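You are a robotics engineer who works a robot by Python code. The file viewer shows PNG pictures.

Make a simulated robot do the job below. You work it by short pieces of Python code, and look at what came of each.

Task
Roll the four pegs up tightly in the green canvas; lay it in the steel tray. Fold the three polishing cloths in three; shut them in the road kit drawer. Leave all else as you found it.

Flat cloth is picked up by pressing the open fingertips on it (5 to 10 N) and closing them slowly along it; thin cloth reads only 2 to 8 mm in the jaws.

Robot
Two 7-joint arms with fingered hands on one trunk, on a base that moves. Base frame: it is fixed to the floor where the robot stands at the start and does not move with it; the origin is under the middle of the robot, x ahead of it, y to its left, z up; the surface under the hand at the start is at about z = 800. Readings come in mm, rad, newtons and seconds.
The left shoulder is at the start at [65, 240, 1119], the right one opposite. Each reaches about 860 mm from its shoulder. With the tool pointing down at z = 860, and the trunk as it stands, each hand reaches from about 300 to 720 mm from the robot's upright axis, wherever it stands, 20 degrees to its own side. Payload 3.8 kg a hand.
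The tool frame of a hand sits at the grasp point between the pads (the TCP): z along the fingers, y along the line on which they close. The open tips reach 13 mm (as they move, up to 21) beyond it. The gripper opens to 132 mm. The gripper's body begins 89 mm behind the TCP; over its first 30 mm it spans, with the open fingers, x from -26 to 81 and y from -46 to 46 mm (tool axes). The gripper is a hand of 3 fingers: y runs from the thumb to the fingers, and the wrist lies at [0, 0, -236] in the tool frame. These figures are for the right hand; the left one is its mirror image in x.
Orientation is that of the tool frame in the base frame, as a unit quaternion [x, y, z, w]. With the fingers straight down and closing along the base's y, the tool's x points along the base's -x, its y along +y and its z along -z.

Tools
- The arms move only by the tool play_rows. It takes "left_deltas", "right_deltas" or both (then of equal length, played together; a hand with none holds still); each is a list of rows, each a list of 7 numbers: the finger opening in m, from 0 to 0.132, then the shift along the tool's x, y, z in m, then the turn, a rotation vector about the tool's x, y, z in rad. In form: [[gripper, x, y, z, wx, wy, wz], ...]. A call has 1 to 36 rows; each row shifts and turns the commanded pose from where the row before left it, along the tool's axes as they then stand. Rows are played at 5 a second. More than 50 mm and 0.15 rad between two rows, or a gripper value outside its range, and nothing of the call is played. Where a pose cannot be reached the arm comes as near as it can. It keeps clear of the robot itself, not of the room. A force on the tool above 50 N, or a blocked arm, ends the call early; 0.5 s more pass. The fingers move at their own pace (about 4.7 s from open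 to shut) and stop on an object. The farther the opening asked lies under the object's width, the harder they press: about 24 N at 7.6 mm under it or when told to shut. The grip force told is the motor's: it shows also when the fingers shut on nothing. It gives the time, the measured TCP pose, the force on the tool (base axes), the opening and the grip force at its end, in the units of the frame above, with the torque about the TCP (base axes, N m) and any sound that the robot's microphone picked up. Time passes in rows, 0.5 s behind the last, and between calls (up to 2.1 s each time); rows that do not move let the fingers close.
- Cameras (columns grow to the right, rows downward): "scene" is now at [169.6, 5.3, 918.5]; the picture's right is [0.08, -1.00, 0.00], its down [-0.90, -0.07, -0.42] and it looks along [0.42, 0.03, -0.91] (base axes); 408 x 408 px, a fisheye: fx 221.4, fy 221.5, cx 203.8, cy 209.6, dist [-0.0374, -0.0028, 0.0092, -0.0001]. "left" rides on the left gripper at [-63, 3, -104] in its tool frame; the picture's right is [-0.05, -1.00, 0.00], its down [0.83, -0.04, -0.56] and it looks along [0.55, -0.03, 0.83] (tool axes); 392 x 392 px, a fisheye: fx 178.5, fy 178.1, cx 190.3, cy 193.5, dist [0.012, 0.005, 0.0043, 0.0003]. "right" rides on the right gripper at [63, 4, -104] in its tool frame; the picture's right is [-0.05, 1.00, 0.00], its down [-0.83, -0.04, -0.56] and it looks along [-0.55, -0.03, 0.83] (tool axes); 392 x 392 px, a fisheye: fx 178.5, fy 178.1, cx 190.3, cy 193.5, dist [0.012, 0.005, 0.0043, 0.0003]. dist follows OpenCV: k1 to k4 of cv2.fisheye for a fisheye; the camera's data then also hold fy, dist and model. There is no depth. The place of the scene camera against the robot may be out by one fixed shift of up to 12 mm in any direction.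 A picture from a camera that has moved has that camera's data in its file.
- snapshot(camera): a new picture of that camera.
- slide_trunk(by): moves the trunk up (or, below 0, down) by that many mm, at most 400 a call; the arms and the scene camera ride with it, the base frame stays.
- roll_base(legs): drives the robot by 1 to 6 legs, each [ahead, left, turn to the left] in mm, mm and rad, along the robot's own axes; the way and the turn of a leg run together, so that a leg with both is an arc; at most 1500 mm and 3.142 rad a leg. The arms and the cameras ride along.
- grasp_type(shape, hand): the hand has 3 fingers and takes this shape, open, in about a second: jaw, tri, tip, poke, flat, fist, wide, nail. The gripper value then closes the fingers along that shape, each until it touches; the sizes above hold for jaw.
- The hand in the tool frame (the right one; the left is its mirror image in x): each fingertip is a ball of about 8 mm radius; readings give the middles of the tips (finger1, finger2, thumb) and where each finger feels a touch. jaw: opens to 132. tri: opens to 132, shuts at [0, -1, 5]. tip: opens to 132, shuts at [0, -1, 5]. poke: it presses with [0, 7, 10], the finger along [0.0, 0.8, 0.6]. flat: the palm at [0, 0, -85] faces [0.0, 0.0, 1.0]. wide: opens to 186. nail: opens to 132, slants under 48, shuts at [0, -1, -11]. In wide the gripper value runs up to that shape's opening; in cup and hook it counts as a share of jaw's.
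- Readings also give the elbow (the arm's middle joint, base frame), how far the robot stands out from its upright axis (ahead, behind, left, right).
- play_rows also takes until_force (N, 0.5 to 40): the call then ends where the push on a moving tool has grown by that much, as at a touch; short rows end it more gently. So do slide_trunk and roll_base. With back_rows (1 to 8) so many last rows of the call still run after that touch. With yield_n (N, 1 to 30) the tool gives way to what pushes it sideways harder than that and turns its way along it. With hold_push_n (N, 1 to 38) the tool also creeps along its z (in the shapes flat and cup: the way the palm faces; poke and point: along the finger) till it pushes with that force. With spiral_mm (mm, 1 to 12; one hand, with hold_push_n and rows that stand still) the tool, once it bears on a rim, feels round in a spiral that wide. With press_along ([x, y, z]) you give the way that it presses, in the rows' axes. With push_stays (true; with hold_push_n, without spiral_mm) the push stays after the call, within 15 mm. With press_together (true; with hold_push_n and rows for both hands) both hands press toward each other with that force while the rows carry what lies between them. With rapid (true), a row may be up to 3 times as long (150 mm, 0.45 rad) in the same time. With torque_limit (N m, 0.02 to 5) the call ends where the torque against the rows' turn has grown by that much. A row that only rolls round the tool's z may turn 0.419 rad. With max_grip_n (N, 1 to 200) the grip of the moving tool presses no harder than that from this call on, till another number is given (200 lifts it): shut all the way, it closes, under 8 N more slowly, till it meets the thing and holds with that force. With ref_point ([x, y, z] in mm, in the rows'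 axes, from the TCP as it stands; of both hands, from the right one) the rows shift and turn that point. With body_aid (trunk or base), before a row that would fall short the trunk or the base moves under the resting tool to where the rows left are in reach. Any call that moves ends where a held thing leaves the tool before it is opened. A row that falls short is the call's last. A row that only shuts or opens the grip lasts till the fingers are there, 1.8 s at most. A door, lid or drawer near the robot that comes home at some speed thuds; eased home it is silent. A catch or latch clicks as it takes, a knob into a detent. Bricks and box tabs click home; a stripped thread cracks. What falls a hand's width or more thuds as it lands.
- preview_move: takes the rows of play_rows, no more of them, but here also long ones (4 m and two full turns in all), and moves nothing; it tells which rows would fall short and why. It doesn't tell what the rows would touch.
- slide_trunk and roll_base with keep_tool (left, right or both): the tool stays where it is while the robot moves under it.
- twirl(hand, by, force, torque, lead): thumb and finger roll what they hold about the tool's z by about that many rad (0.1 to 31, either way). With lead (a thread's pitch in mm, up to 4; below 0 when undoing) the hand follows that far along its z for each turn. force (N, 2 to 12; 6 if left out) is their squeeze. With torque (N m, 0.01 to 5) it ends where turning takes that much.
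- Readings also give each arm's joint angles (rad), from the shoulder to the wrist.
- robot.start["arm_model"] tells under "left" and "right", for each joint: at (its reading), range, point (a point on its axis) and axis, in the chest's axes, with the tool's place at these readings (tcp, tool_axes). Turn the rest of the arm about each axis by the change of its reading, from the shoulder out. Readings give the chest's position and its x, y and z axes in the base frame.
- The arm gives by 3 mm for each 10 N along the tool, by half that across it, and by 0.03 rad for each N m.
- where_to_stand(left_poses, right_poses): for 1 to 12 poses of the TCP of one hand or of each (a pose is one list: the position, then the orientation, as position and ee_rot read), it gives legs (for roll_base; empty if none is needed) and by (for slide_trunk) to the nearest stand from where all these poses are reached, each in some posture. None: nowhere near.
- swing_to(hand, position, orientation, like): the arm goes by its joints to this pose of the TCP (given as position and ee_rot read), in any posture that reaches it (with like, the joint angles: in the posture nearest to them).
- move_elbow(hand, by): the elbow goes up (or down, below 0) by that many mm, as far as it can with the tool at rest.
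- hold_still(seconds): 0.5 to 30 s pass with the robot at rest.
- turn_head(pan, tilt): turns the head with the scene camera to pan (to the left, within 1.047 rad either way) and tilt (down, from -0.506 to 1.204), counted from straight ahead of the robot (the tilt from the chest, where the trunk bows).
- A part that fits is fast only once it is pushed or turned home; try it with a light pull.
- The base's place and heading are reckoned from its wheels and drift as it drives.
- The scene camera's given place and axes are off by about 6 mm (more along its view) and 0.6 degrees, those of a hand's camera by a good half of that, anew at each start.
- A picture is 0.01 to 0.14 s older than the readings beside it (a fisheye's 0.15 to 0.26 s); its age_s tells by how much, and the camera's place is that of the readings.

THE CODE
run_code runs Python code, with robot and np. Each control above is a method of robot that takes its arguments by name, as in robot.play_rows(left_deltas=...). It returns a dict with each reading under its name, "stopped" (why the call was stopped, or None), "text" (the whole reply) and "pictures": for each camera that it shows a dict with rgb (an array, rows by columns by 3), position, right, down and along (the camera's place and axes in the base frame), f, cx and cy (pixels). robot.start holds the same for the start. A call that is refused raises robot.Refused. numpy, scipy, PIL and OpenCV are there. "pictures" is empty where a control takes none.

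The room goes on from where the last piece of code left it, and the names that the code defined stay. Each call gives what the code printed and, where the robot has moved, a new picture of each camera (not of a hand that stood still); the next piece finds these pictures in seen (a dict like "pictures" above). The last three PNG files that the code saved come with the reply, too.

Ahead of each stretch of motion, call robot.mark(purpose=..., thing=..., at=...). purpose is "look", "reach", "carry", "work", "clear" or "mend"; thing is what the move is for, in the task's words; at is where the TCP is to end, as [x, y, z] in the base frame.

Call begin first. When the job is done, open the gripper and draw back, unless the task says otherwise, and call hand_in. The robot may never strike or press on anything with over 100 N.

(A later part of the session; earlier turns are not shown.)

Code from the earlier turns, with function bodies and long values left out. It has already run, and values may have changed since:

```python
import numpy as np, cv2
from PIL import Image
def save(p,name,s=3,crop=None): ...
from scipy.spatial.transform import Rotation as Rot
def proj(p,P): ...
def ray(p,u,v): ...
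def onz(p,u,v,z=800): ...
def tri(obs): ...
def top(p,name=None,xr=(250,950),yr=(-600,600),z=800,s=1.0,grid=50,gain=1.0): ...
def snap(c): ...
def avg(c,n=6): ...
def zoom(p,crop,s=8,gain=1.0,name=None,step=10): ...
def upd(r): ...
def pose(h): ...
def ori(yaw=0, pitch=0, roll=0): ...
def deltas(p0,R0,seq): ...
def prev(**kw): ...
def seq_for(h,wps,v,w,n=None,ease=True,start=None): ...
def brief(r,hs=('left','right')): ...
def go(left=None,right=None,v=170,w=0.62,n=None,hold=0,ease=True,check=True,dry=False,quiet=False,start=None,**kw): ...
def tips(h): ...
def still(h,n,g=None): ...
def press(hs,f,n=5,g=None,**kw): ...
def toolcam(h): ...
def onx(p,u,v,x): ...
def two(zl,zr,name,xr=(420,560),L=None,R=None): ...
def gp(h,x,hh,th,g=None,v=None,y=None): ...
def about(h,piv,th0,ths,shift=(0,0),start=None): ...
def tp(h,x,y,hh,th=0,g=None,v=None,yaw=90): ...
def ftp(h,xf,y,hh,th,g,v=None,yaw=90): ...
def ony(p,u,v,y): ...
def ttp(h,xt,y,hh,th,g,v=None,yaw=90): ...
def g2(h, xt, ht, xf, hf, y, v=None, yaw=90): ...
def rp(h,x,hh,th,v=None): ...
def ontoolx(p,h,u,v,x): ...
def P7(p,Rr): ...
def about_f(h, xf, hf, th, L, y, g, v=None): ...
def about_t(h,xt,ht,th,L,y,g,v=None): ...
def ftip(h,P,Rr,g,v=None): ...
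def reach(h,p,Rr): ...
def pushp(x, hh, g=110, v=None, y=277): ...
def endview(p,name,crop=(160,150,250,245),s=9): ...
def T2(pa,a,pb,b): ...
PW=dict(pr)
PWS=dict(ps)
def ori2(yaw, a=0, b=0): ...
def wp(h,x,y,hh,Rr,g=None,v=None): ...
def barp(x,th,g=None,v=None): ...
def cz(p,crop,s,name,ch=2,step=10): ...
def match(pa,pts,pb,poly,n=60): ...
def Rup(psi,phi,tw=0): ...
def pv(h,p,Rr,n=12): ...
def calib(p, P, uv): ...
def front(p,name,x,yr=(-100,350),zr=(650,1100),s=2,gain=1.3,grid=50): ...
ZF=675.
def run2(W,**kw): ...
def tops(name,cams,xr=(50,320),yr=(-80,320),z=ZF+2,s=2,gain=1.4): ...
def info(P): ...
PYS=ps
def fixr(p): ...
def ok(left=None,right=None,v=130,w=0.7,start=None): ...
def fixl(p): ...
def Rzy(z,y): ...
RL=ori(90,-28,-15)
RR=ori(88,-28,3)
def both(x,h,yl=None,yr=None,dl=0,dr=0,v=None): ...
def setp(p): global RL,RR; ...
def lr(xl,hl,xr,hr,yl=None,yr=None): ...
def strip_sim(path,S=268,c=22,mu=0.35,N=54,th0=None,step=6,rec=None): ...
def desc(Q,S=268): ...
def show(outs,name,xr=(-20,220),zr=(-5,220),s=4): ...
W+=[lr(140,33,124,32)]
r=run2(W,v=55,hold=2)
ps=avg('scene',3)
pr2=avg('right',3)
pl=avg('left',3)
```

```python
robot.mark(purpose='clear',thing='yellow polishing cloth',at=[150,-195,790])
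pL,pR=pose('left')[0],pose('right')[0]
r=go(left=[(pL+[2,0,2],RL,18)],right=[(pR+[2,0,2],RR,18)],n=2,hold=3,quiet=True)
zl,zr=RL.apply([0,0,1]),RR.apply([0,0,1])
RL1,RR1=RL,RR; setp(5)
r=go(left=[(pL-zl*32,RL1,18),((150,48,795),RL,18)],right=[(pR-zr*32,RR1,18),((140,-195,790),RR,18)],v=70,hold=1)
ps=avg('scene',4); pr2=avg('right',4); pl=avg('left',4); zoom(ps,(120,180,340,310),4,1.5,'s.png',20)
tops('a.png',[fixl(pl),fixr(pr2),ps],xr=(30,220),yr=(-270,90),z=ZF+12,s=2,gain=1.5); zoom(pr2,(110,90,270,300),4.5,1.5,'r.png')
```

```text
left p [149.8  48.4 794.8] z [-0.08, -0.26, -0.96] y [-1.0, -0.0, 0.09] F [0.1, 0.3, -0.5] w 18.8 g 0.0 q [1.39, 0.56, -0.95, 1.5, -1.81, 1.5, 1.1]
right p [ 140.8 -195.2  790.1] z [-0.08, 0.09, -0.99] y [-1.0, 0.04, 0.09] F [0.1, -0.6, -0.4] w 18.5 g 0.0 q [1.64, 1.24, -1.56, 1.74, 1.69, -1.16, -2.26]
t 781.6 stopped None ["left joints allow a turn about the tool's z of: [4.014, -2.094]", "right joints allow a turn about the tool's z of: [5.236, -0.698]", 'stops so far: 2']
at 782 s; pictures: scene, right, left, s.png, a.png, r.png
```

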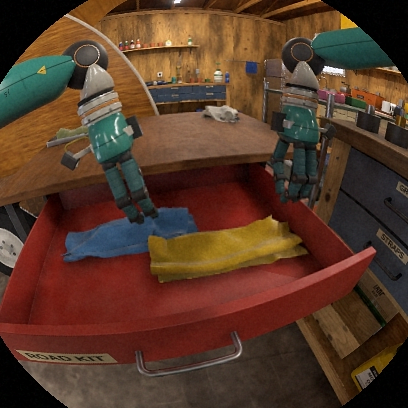

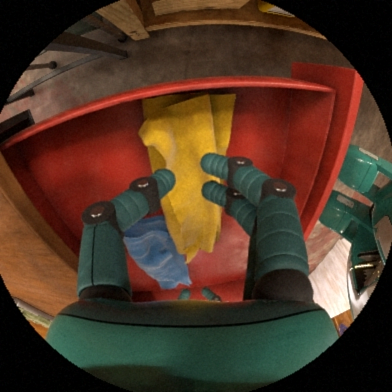

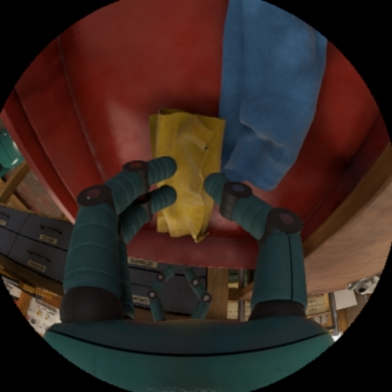

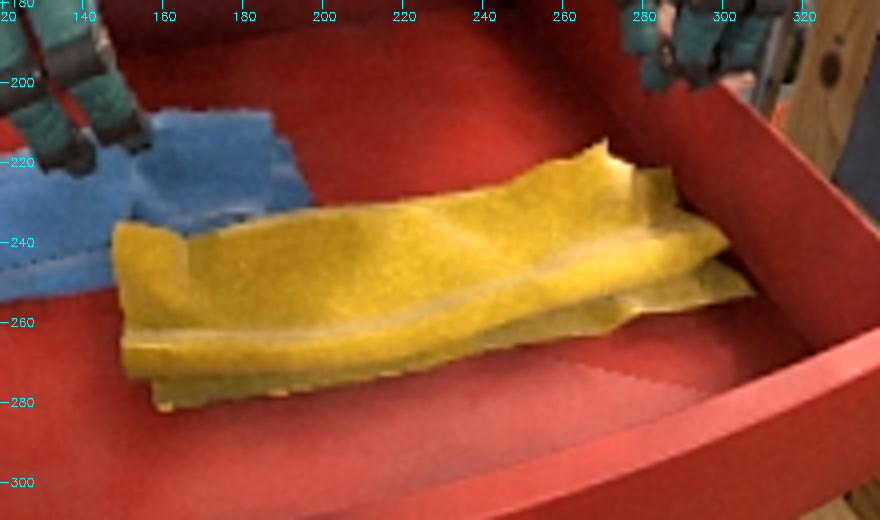

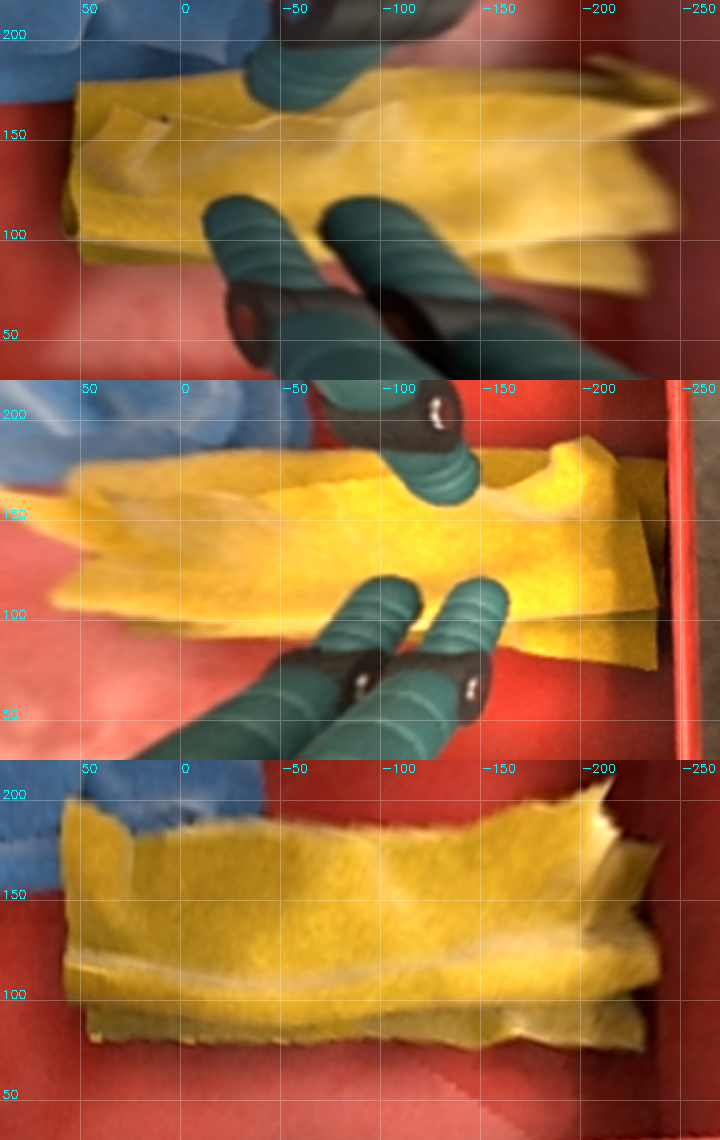

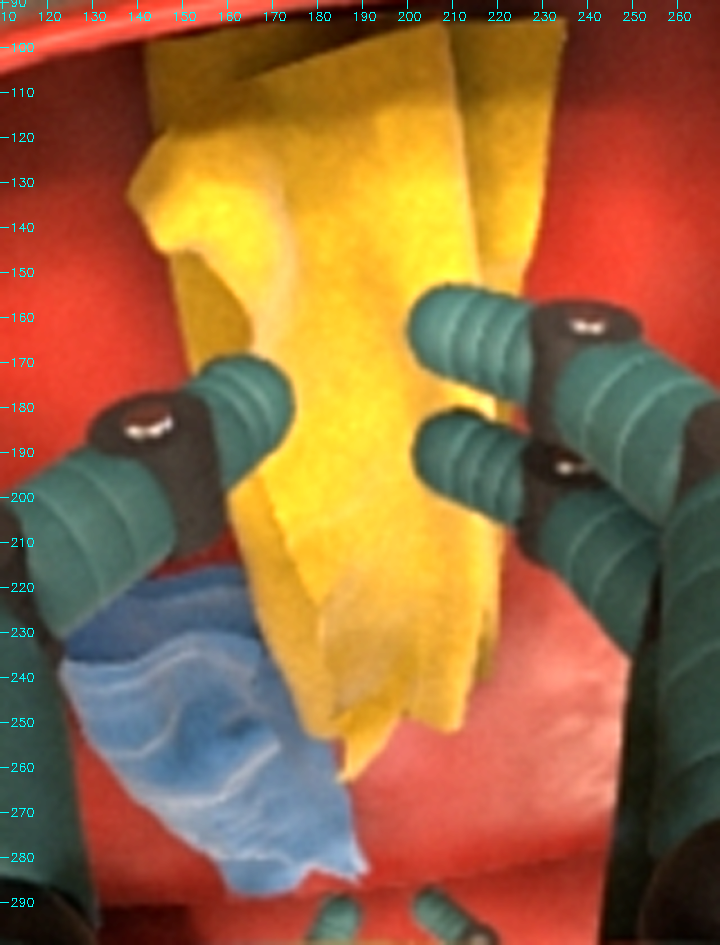

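```python
RL=ori(90,5,-5); RR=ori(88,5,3)
robot.mark(purpose='work',thing='pat down the corners of the yellow polishing cloth',at=[160,-198,698])
r=go(left=[((128,36,728),RL,12),((152,36,704),RL,12,60)],right=[((135,-197,725),RR,12),((160,-198,701),RR,12,60)],v=120,quiet=True)
r=press(('left','right'),4,n=5)
pr2=snap('right'); pl=snap('left'); save(pr2,'r.png',2); save(pl,'l.png',2)
robot.mark(purpose='clear',thing='yellow polishing cloth',at=[170,-180,930])
pL,pR=pose('left')[0],pose('right')[0]
r=go(left=[(pL+[0,0,40],RL,12),((160,110,930),ori(90,-10,0),24)],right=[(pR+[0,0,40],RR,12),((170,-180,950),ori(90,-5,0),24)],v=170); print(r['right_elbow'],r['left_elbow'])
ps=avg('scene',4); zoom(ps,(50,180,340,310),3.4,1.5,'s.png',20)
```

```text
left p [152.1  35.1 698.9] z [-0.08, -0.09, -0.99] y [-1.0, 0.0, 0.08] F [0.4, 0.7, 4.1] w 12.9 g 0.0 q [1.4, 0.38, -1.12, 1.22, -1.96, 1.44, 1.05]
right p [ 158.9 -197.7  693.5] z [-0.09, 0.05, -1.0] y [-1.0, 0.04, 0.09] F [0.3, 0.0, 2.1] w 11.5 g 0.1 q [1.52, 1.05, -1.61, 1.51, 1.61, -1.06, -2.32]
t 784.9 stopped None ['left_mean force: [0.13, 0.51, 1.72]', 'right_mean force: [0.02, -0.23, 0.69]', "left joints allow a turn about the tool's z of: [4.014, -2.269]", "right joints allow a turn about the tool's z of: [5.236, -0.698]", 'stops so far: 2']
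left p [159.5 109.  928.4] z [0.17, -0.0, -0.99] y [-0.99, 0.0, -0.17] F [-0.2, -0.5, -0.1] w 23.0 g 0.1 q [1.67, 0.74, -1.0, 1.78, -1.81, 1.74, 1.31]
right p [ 170.1 -179.7  949.1] z [0.08, -0.0, -1.0] y [-1.0, -0.01, -0.08] F [-0.2, 0.0, -0.3] w 23.5 g 0.0 q [1.94, 1.3, -1.47, 1.84, 1.72, -1.42, -2.17]
t 787.3 stopped None ["left joints allow a turn about the tool's z of: [4.363, -1.745]", "right joints allow a turn about the tool's z of: [5.236, -0.698]", 'stops so far: 2']
[-41.9, -406.0, 1211.1] [27.1, 387.0, 1100.0]
at 787 s; pictures: scene, right, left, r.png, l.png, s.png
```

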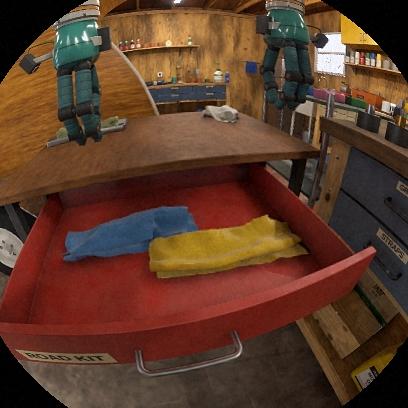

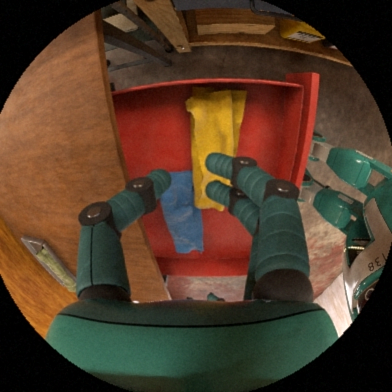

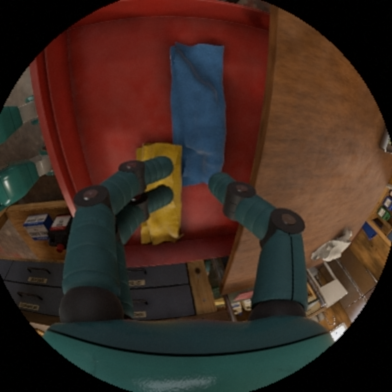

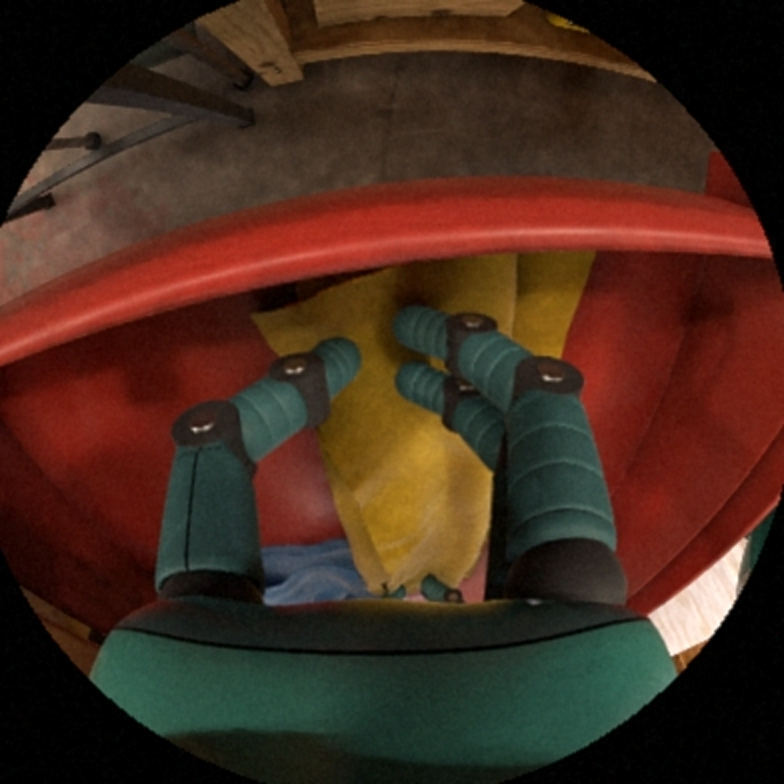

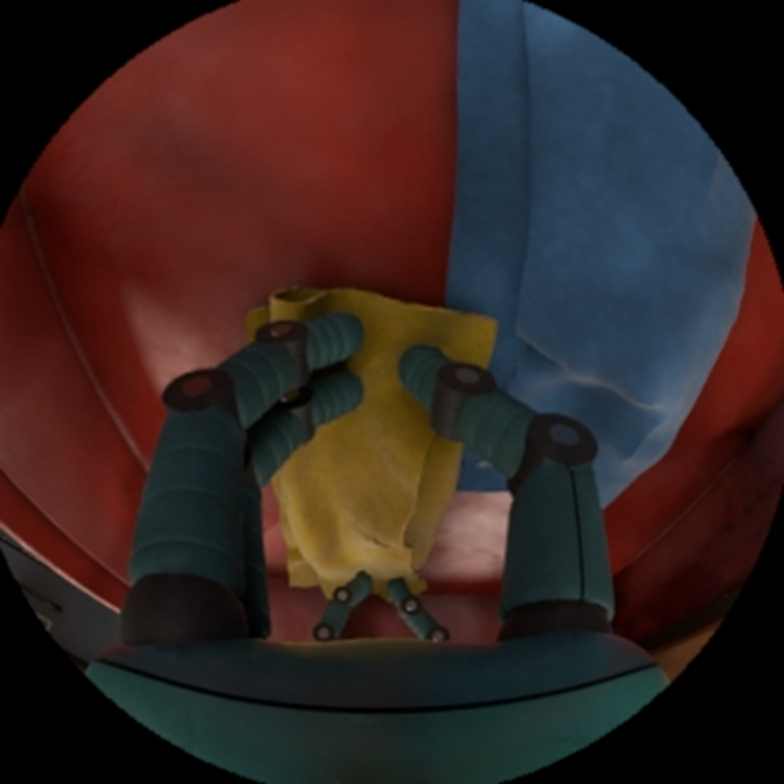

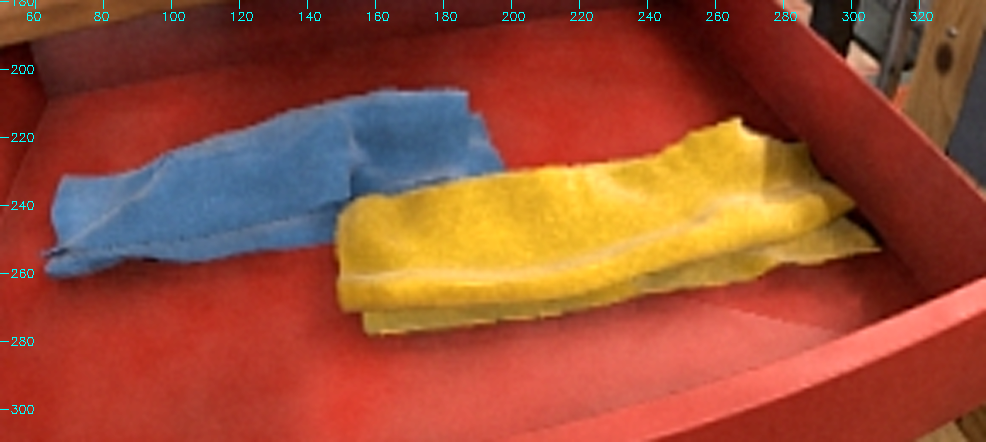

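```python
top(PW,'a.png',xr=(590,900),yr=(-400,-160),z=810,s=3,gain=1.1)
q=proj(PWS,np.array([740,-280,815.]))[0]; print(q)
zoom(PWS,(int(q[0])-45,int(q[1])-30,int(q[0])+55,int(q[1])+30),10,1.2,'b.png')
q=proj(PYS,np.array([740,-280,815.]))[0]
zoom(PYS,(int(q[0])-35,int(q[1])-20,int(q[0])+35,int(q[1])+20),13,1.2,'c.png')
```

```text
[328.5 225.6]
at 787 s; pictures: a.png, b.png, c.png
```

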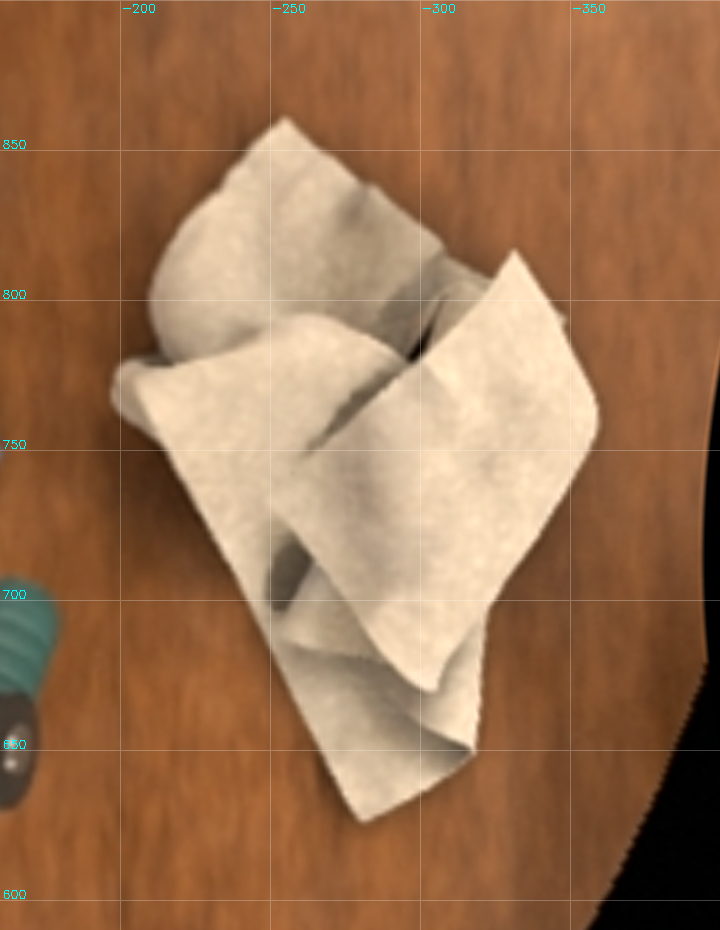

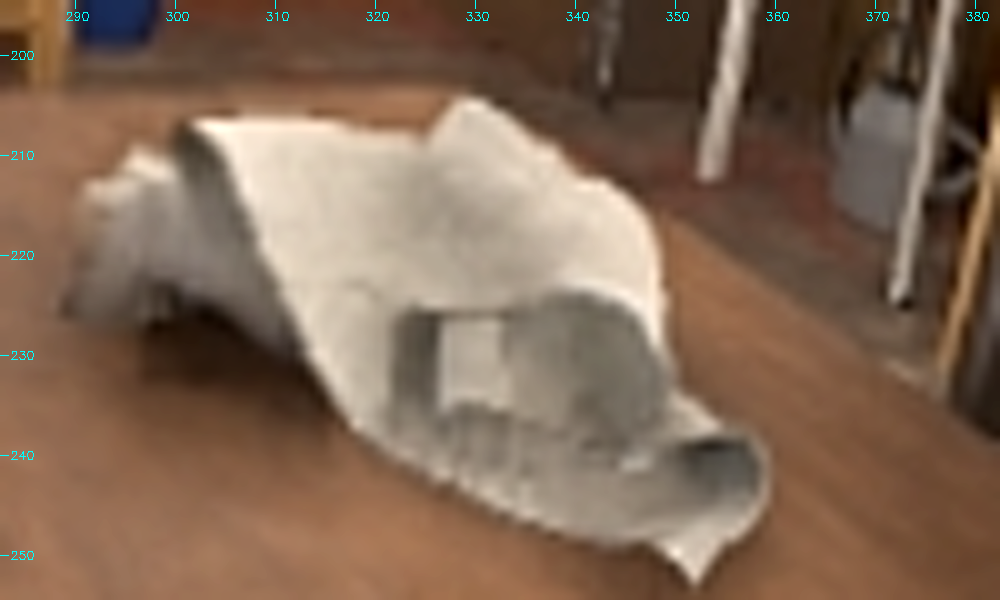

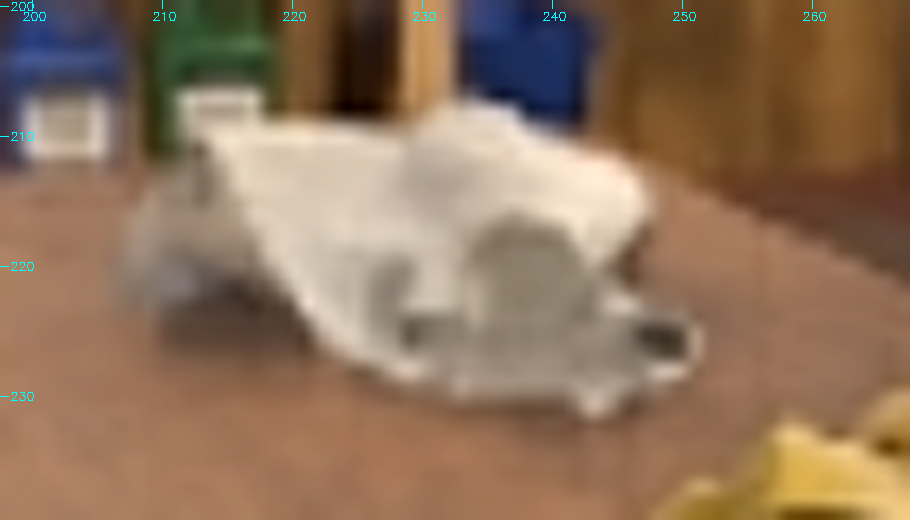

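```python
robot.mark(purpose='reach',thing='near corner of the white polishing cloth',at=[615,-262,900])
r=upd(robot.roll_base(legs=[[215,-35,0]])); brief(r); print(r['robot x, y, heading'],r['right_elbow'])
W=[((612,-258,900),ori(90,-25,0),30)]
print(ok(right=W))
if not r['stopped']:
    r=go(right=W,v=190,hold=1); print(r['right_elbow'])
    r=upd(robot.turn_head(pan=-0.35,tilt=0.2))
    ps=avg('scene',8); pr2=avg('right',8); PW2=fixr(pr2); save(pr2,'r.png',2)
    top(PW2,'a.png',xr=(590,900),yr=(-400,-160),z=808,s=3,gain=1.1)
    q=proj(ps,np.array([700,-280,815.]))[0]; zoom(ps,(int(q[0])-40,int(q[1])-45,int(q[0])+40,int(q[1])+25),11,1.2,'c.png',5)
```

```text
left p [372.5  79.2 927.9] z [0.17, -0.0, -0.99] y [-0.99, 0.0, -0.17] F [-0.2, -0.6, -0.2] w 23.0 g 0.1 q [1.67, 0.74, -1.0, 1.78, -1.81, 1.74, 1.31]
right p [ 382.8 -209.6  948.2] z [0.08, -0.0, -1.0] y [-1.0, -0.01, -0.08] F [-0.5, -0.1, -0.2] w 23.5 g 0.0 q [1.94, 1.3, -1.47, 1.84, 1.72, -1.42, -2.17]
t 789.3 stopped None ['stops so far: 2']
[-135.5, 11.3, 0.021] [170.2, -436.0, 1211.0]
OK
right p [ 612.  -258.2  900.5] z [0.43, 0.0, -0.9] y [-0.9, -0.0, -0.43] F [-0.8, 0.4, -0.1] w 29.1 g 0.0 q [1.8, 0.97, -1.45, 1.02, 1.51, -1.05, -2.62]
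t 791.5 stopped None ["right joints allow a turn about the tool's z of: [5.585, -0.349]", 'stops so far: 2']
[233.1, -363.1, 1148.1]
at 793 s; pictures: scene, right, left, r.png, a.png, c.png
```

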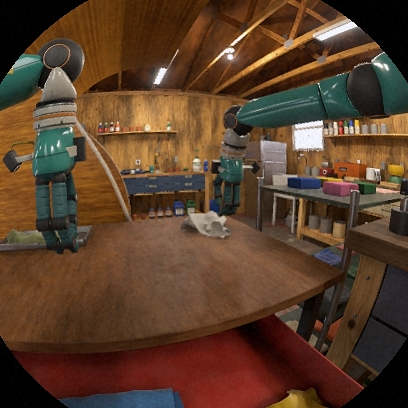

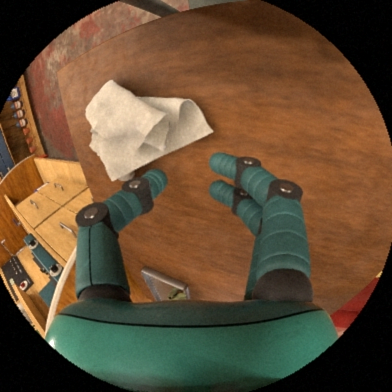

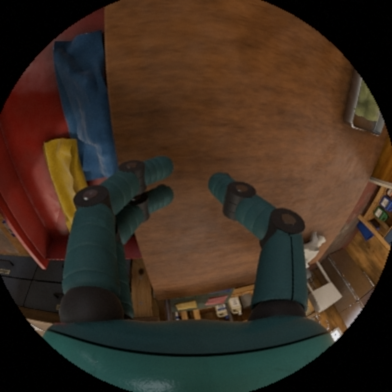

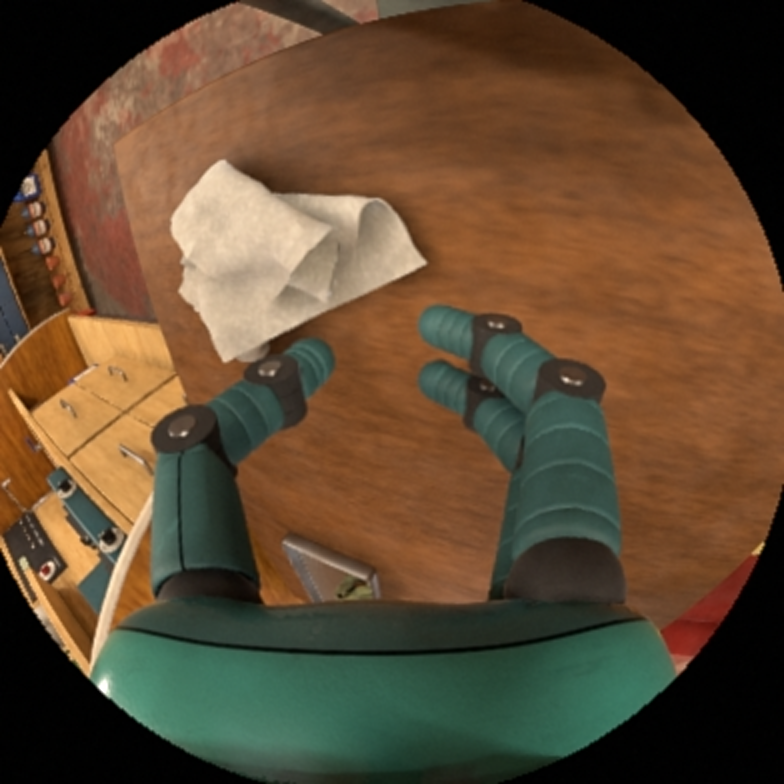

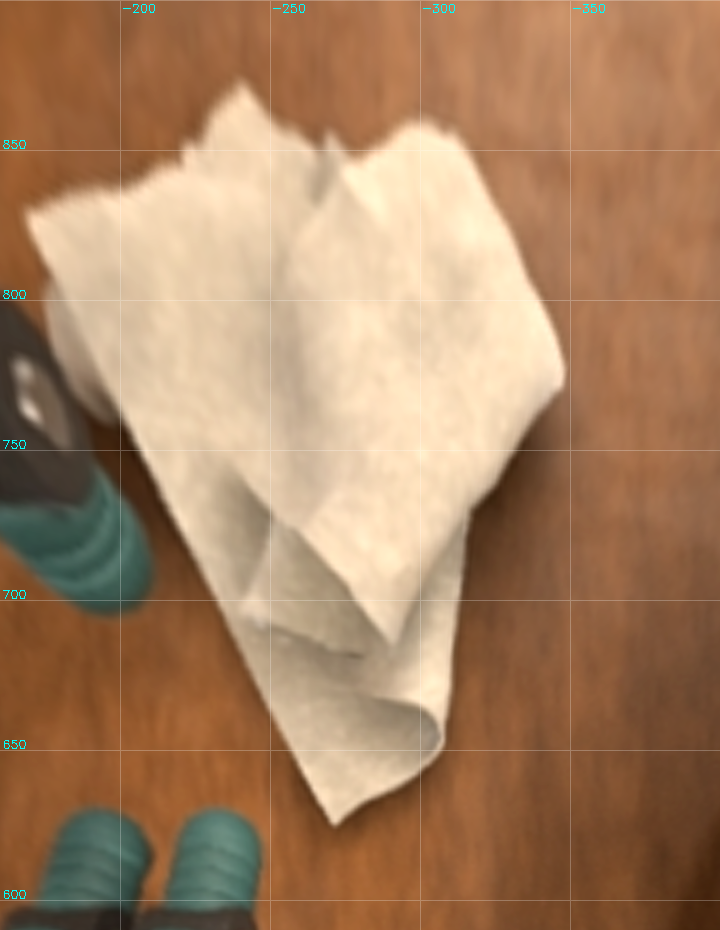

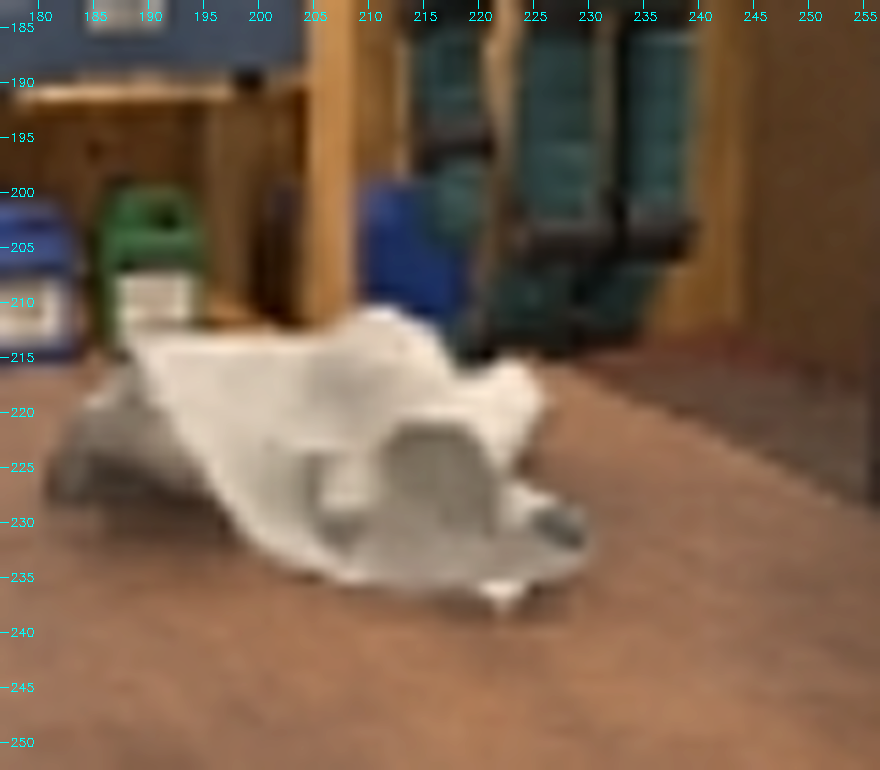

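```python
def px(p,x,y,z): return tuple(proj(p,np.array([x,y,z],float))[0])
for nm,a,b in [('C1',(625.5,-281),(625,-271.5)),('fold right',(649,-318),(655,-308)),('inner',(686,-254),(695,-241)),('flap near end',(670,-304),(685,-290)),('C2',(738,-250),(745,-234)),('left high',(775,-205),(829,-169)),('C4',(861,-255),(873,-241))]:
    print(nm,T2(PW,px(PW,*a,810),PW2,px(PW2,*b,808)))
zoom(pr2,(120,85,225,165),9,1.15,'a.png',5)
q=px(PW,670,-280,810); zoom(PW,(int(q[0])-50,int(q[1])-42,int(q[0])+45,int(q[1])+42),9,1.05,'b.png',5)
print(np.round(proj(ps,tips('right'))[0],1), T2(ps,(222,238),PW2,px(PW2,625,-271.5,808)))
```

```text
C1 (array([ 624.8, -276.9,  813.1]), 8.7)
fold right (array([ 650.6, -312.4,  819.6]), 7.8)
inner (array([ 686. , -251. ,  822.4]), 8.2)
flap near end (array([ 672.5, -297.4,  829.4]), 8.4)
C2 (array([ 734.9, -245.3,  820.4]), 11.9)
left high (array([ 763.1, -212. ,  854.9]), 10.0)
C4 (array([ 852.4, -251.2,  821.9]), 9.7)
[[229.4 213.5]
 [221.3 214.3]
 [219.1 203.2]] (array([ 627.7, -268.3,  804.9]), 5.3)
at 793 s; pictures: a.png, b.png
```

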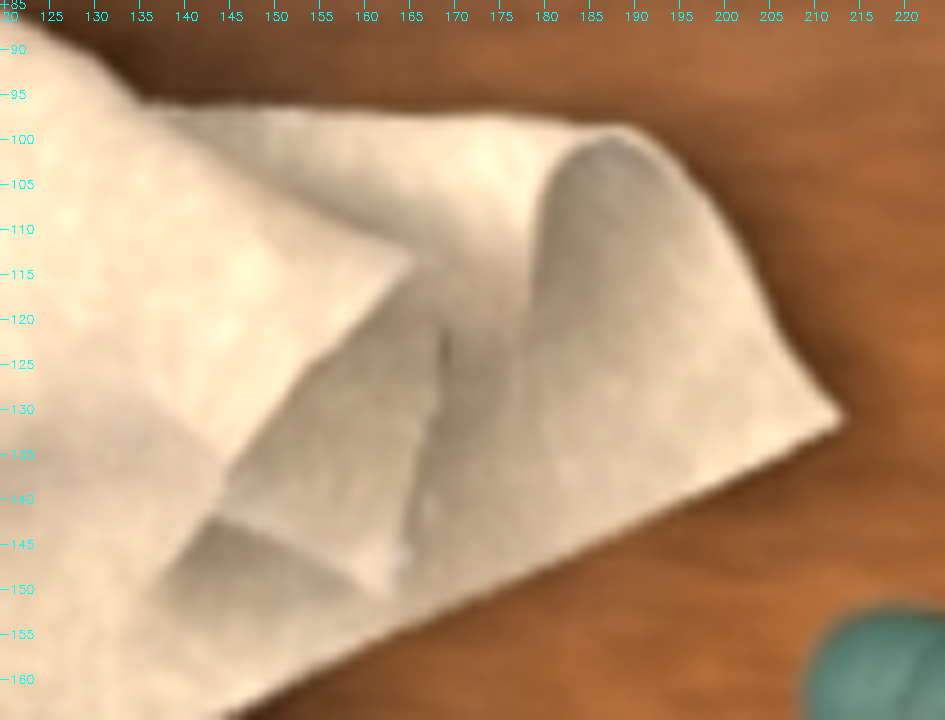

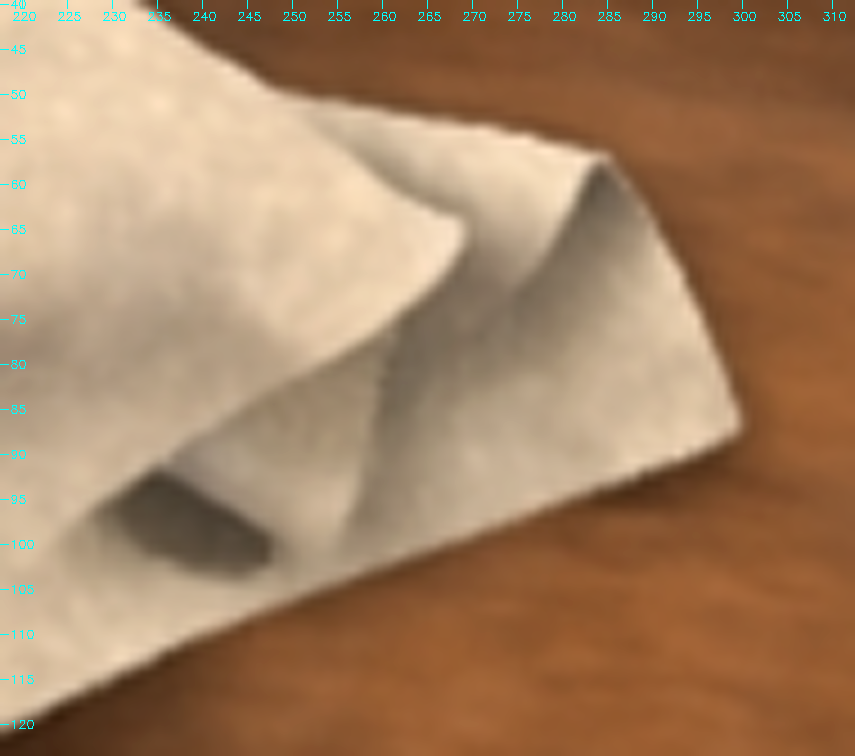

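```python
RDg=ori(90,-32,0)
P0=tp('right',674,-269,30,-32,0); print(P0[0])
Wd=[tp('right',674,-269,14,-32,0),tp('right',520,-170,14,-32),tp('right',400,-100,14,-32),tp('right',335,-95,14,-32)]
print(ok(right=[P0]+Wd))
for psi in (0,-20,-35):
    print(psi,ok(left=[((300,-85,815),Rot.from_euler('z',psi,degrees=True)*ori(90,-52),30)]))
pl=avg('left',4)
top(fixl(pl),'a.png',xr=(230,450),yr=(-300,150),z=803,s=2,gain=1.6)
```

```text
[ 671.6 -269.   835.1]
OK
0 OK
-20 OK
-35 left hand would fall short: row 10, 11 (row 10: joint 5 at its end (1 is at the shoulder); short by 4.0 mm and 0.017 rad; another posture of the arm reaches the last pose; with body_aid the robot look
at 793 s; pictures: scene, a.png
```

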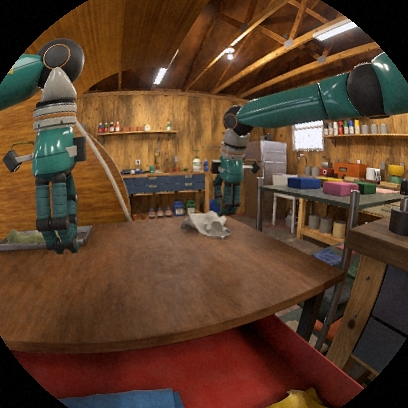

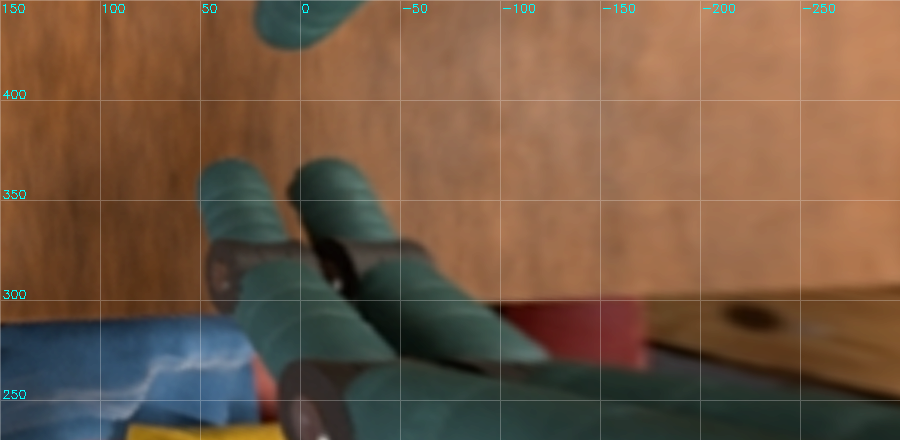

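```python
robot.mark(purpose='reach',thing='white polishing cloth',at=[676,-266,818])
r=go(right=[tp('right',655,-265,42,-32,6),tp('right',677,-266,20,-32,6,70)],v=120,hold=1,quiet=True)
p1=fixr(avg('right',4)); zoom(p1,(100,90,280,250),5,1.15,'a.png')
print(T2(p1,px(p1,625,-270,806),PW2,px(PW2,625,-271.5,808)))
PA=RDg.inv().apply([0,0,-1]).tolist(); print(PA)
r=press(('right',),5,n=5,press_along=PA)
p2=avg('right',3); zoom(p2,(100,90,280,250),5,1.15,'b.png')
```

```text
(array([ 624.6, -271.8,  809.2]), 0.1)
[1.1102230246251565e-16, 0.5299192642332049, 0.848048096156426]
right p [ 674.3 -266.1  818.6] z [0.53, 0.0, -0.85] y [-0.85, -0.0, -0.53] F [-1.8, 0.4, 4.0] w 6.2 g 0.0 q [1.67, 0.64, -1.35, 0.42, 1.53, -0.82, -2.95]
t 796.3 stopped None ['left_mean force: [-0.16, -0.58, -0.07]', 'right_mean force: [-0.84, 0.28, 1.06]', "right joints allow a turn about the tool's z of: [5.934, 0.0]", 'stops so far: 2']
at 796 s; pictures: scene, right, a.png, b.png
```

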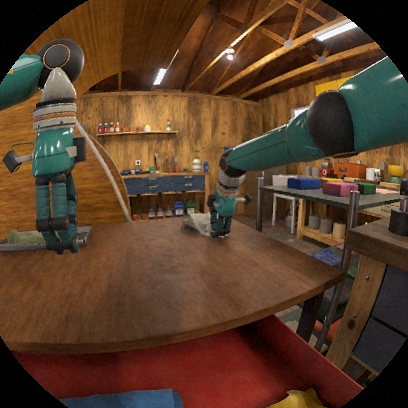

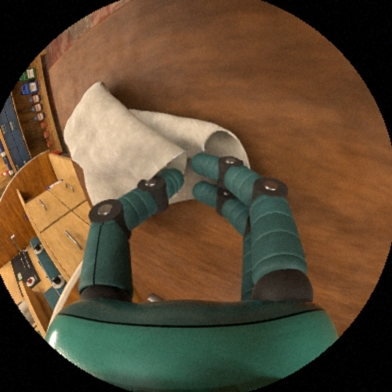

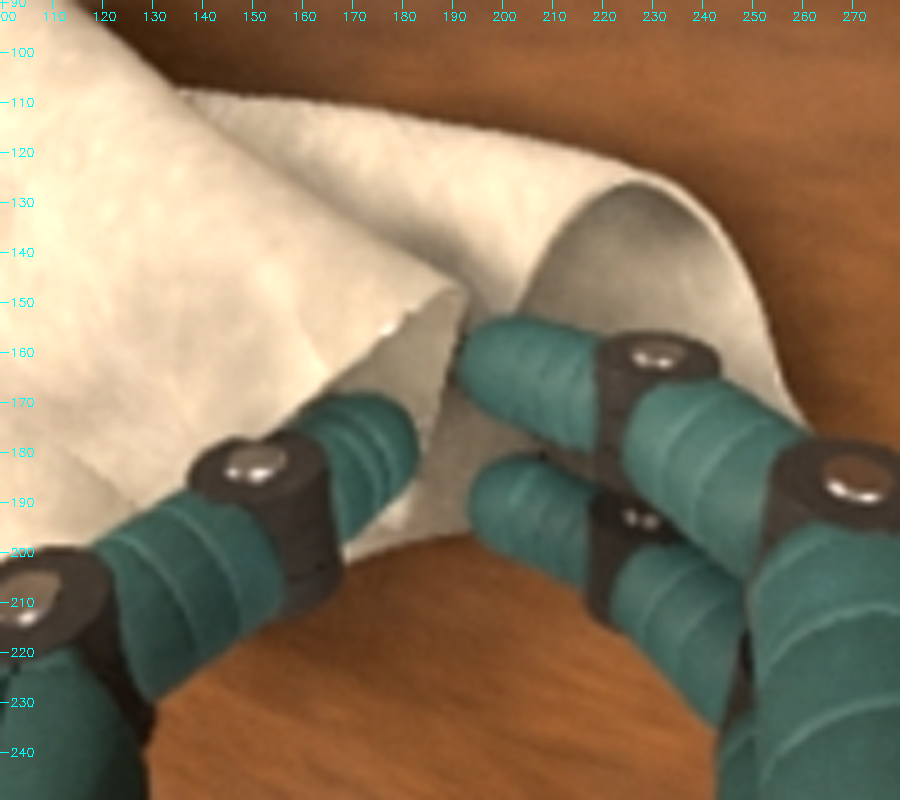

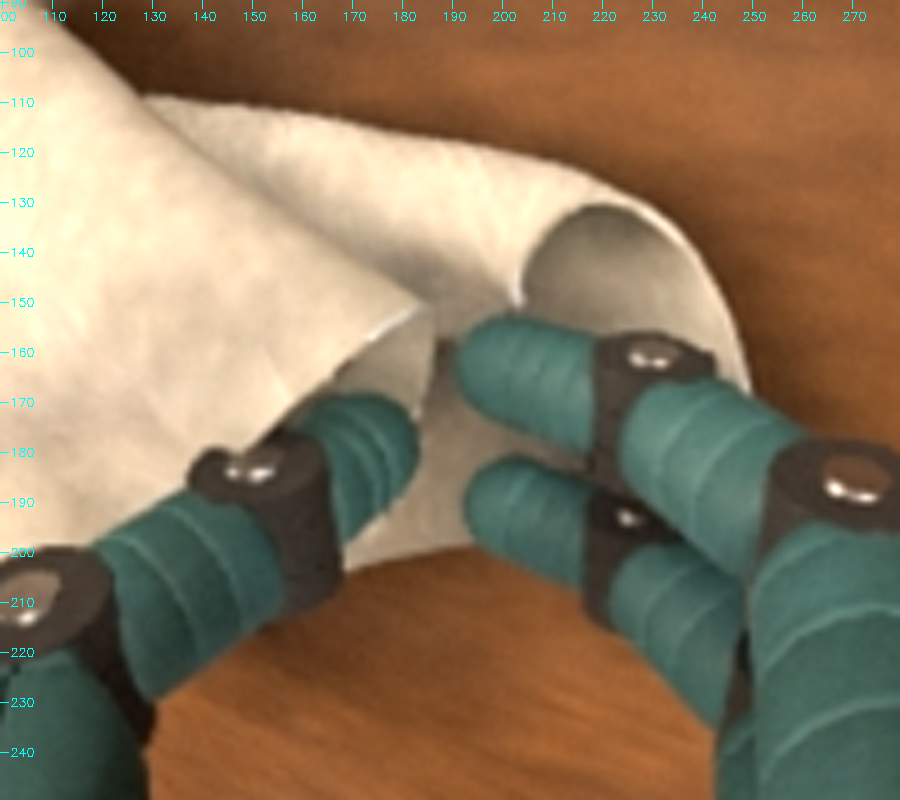

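```python
robot.mark(purpose='carry',thing='white polishing cloth to the table edge',at=[360,-100,818])
z0=pose('right')[0][2]
r=go(right=[((560,-190,z0),RDg,6),((440,-115,z0),RDg,6),((365,-100,z0),RDg,6)],v=110,hold_push_n=5,press_along=PA); print(r['right_elbow'])
p2=fixr(avg('right',4)); pl=fixl(avg('left',4)); ps=avg('scene',4)
ims=[top(p,None,xr=(270,600),yr=(-280,40),z=805,s=1.8,gain=g) for p,g in ((p2,1.15),(pl,1.5))]
Image.fromarray(np.hstack(ims)).save('a.png'); save(ps,'s.png',2)
```

```text
right p [367.  -97.9 819.7] z [0.54, -0.01, -0.84] y [-0.84, 0.01, -0.54] F [1.0, 0.5, 6.0] w 5.9 g 0.0 q [1.62, 0.99, -1.5, 2.18, 0.74, -1.38, -1.4]
t 800.6 stopped None ["right joints allow a turn about the tool's z of: [5.934, -2.443]", 'stops so far: 2']
[220.9, -383.9, 1100.0]
at 801 s; pictures: scene, right, a.png, s.png
```

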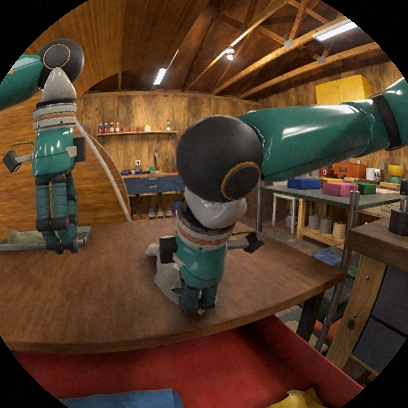

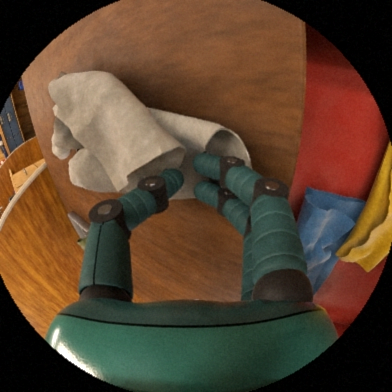

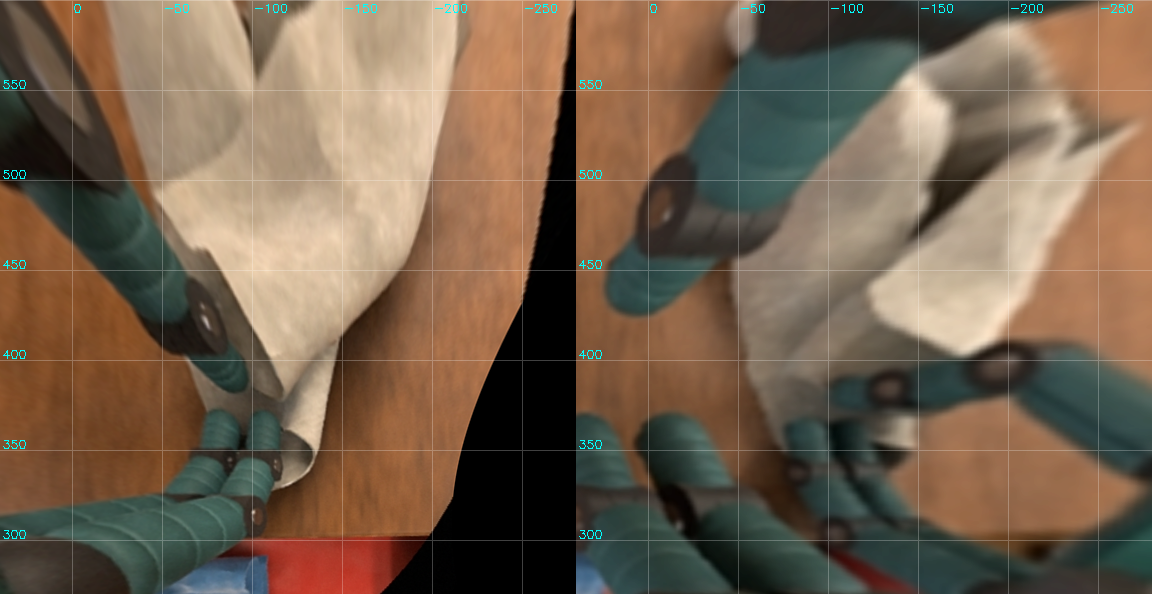

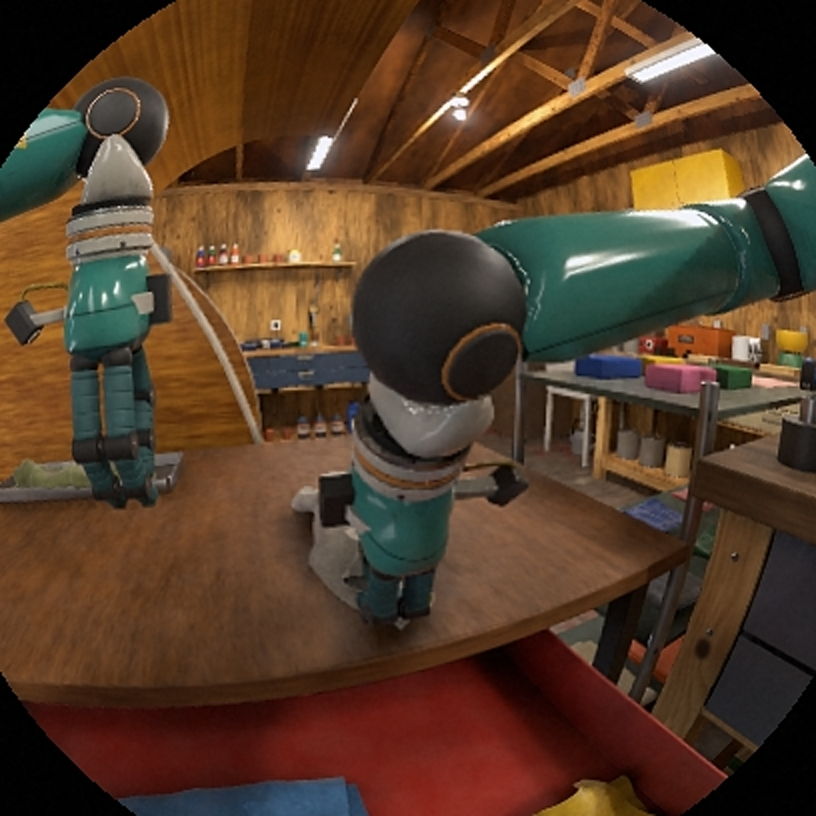

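```python
z0=pose('right')[0][2]
r=go(right=[((315,-98,z0),RDg,6)],v=60,hold_push_n=4,press_along=PA)
robot.mark(purpose='reach',thing='corner of the white polishing cloth',at=[285,-100,810])
r=go(right=[((308,-98,z0+22),RDg,10),((275,-98,z0+45),RDg,30)],v=100,quiet=True)
r=upd(robot.roll_base(legs=[[-245,110,0]],keep_tool='right')); brief(r); print(r['robot x, y, heading'],r['right_elbow'])
r=upd(robot.turn_head(pan=-0.3,tilt=0.25))
p2=fixr(avg('right',6)); ps=avg('scene',6); PW3=p2
top(p2,'a.png',xr=(230,480),yr=(-230,20),z=803,s=3.4,gain=1.15); save(p2,'r.png',2)
q=proj(ps,np.array([290,-100,803.]))[0]; zoom(ps,(int(q[0])-40,int(q[1])-45,int(q[0])+40,int(q[1])+25),11,1.2,'c.png',5)
```

```text
right p [314.7 -98.1 819.9] z [0.53, -0.0, -0.85] y [-0.85, -0.0, -0.53] F [0.8, 0.1, 4.1] w 6.4 g 0.0 q [1.6, 0.99, -1.52, 2.34, 0.7, -1.49, -1.3]
t 802.5 stopped None ["right joints allow a turn about the tool's z of: [5.76, -2.618]", 'stops so far: 2']
left p [131.7 186.4 928.1] z [0.17, 0.0, -0.99] y [-0.99, 0.0, -0.17] F [-0.1, -0.6, -0.2] w 23.0 g 0.0 q [1.67, 0.75, -1.0, 1.78, -1.81, 1.75, 1.31]
right p [280.3 -96.4 862.7] z [0.53, 0.0, -0.85] y [-0.85, -0.01, -0.53] F [-0.7, 0.7, -0.4] w 29.7 g 0.1 q [1.38, 1.05, -0.97, 1.68, 0.93, -1.26, -2.17]
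t 810.2 stopped None ['stops so far: 2']
[-370.9, 123.3, 0.017] [-51.0, -312.8, 1063.2]
at 811 s; pictures: scene, right, left, a.png, r.png, c.png
```

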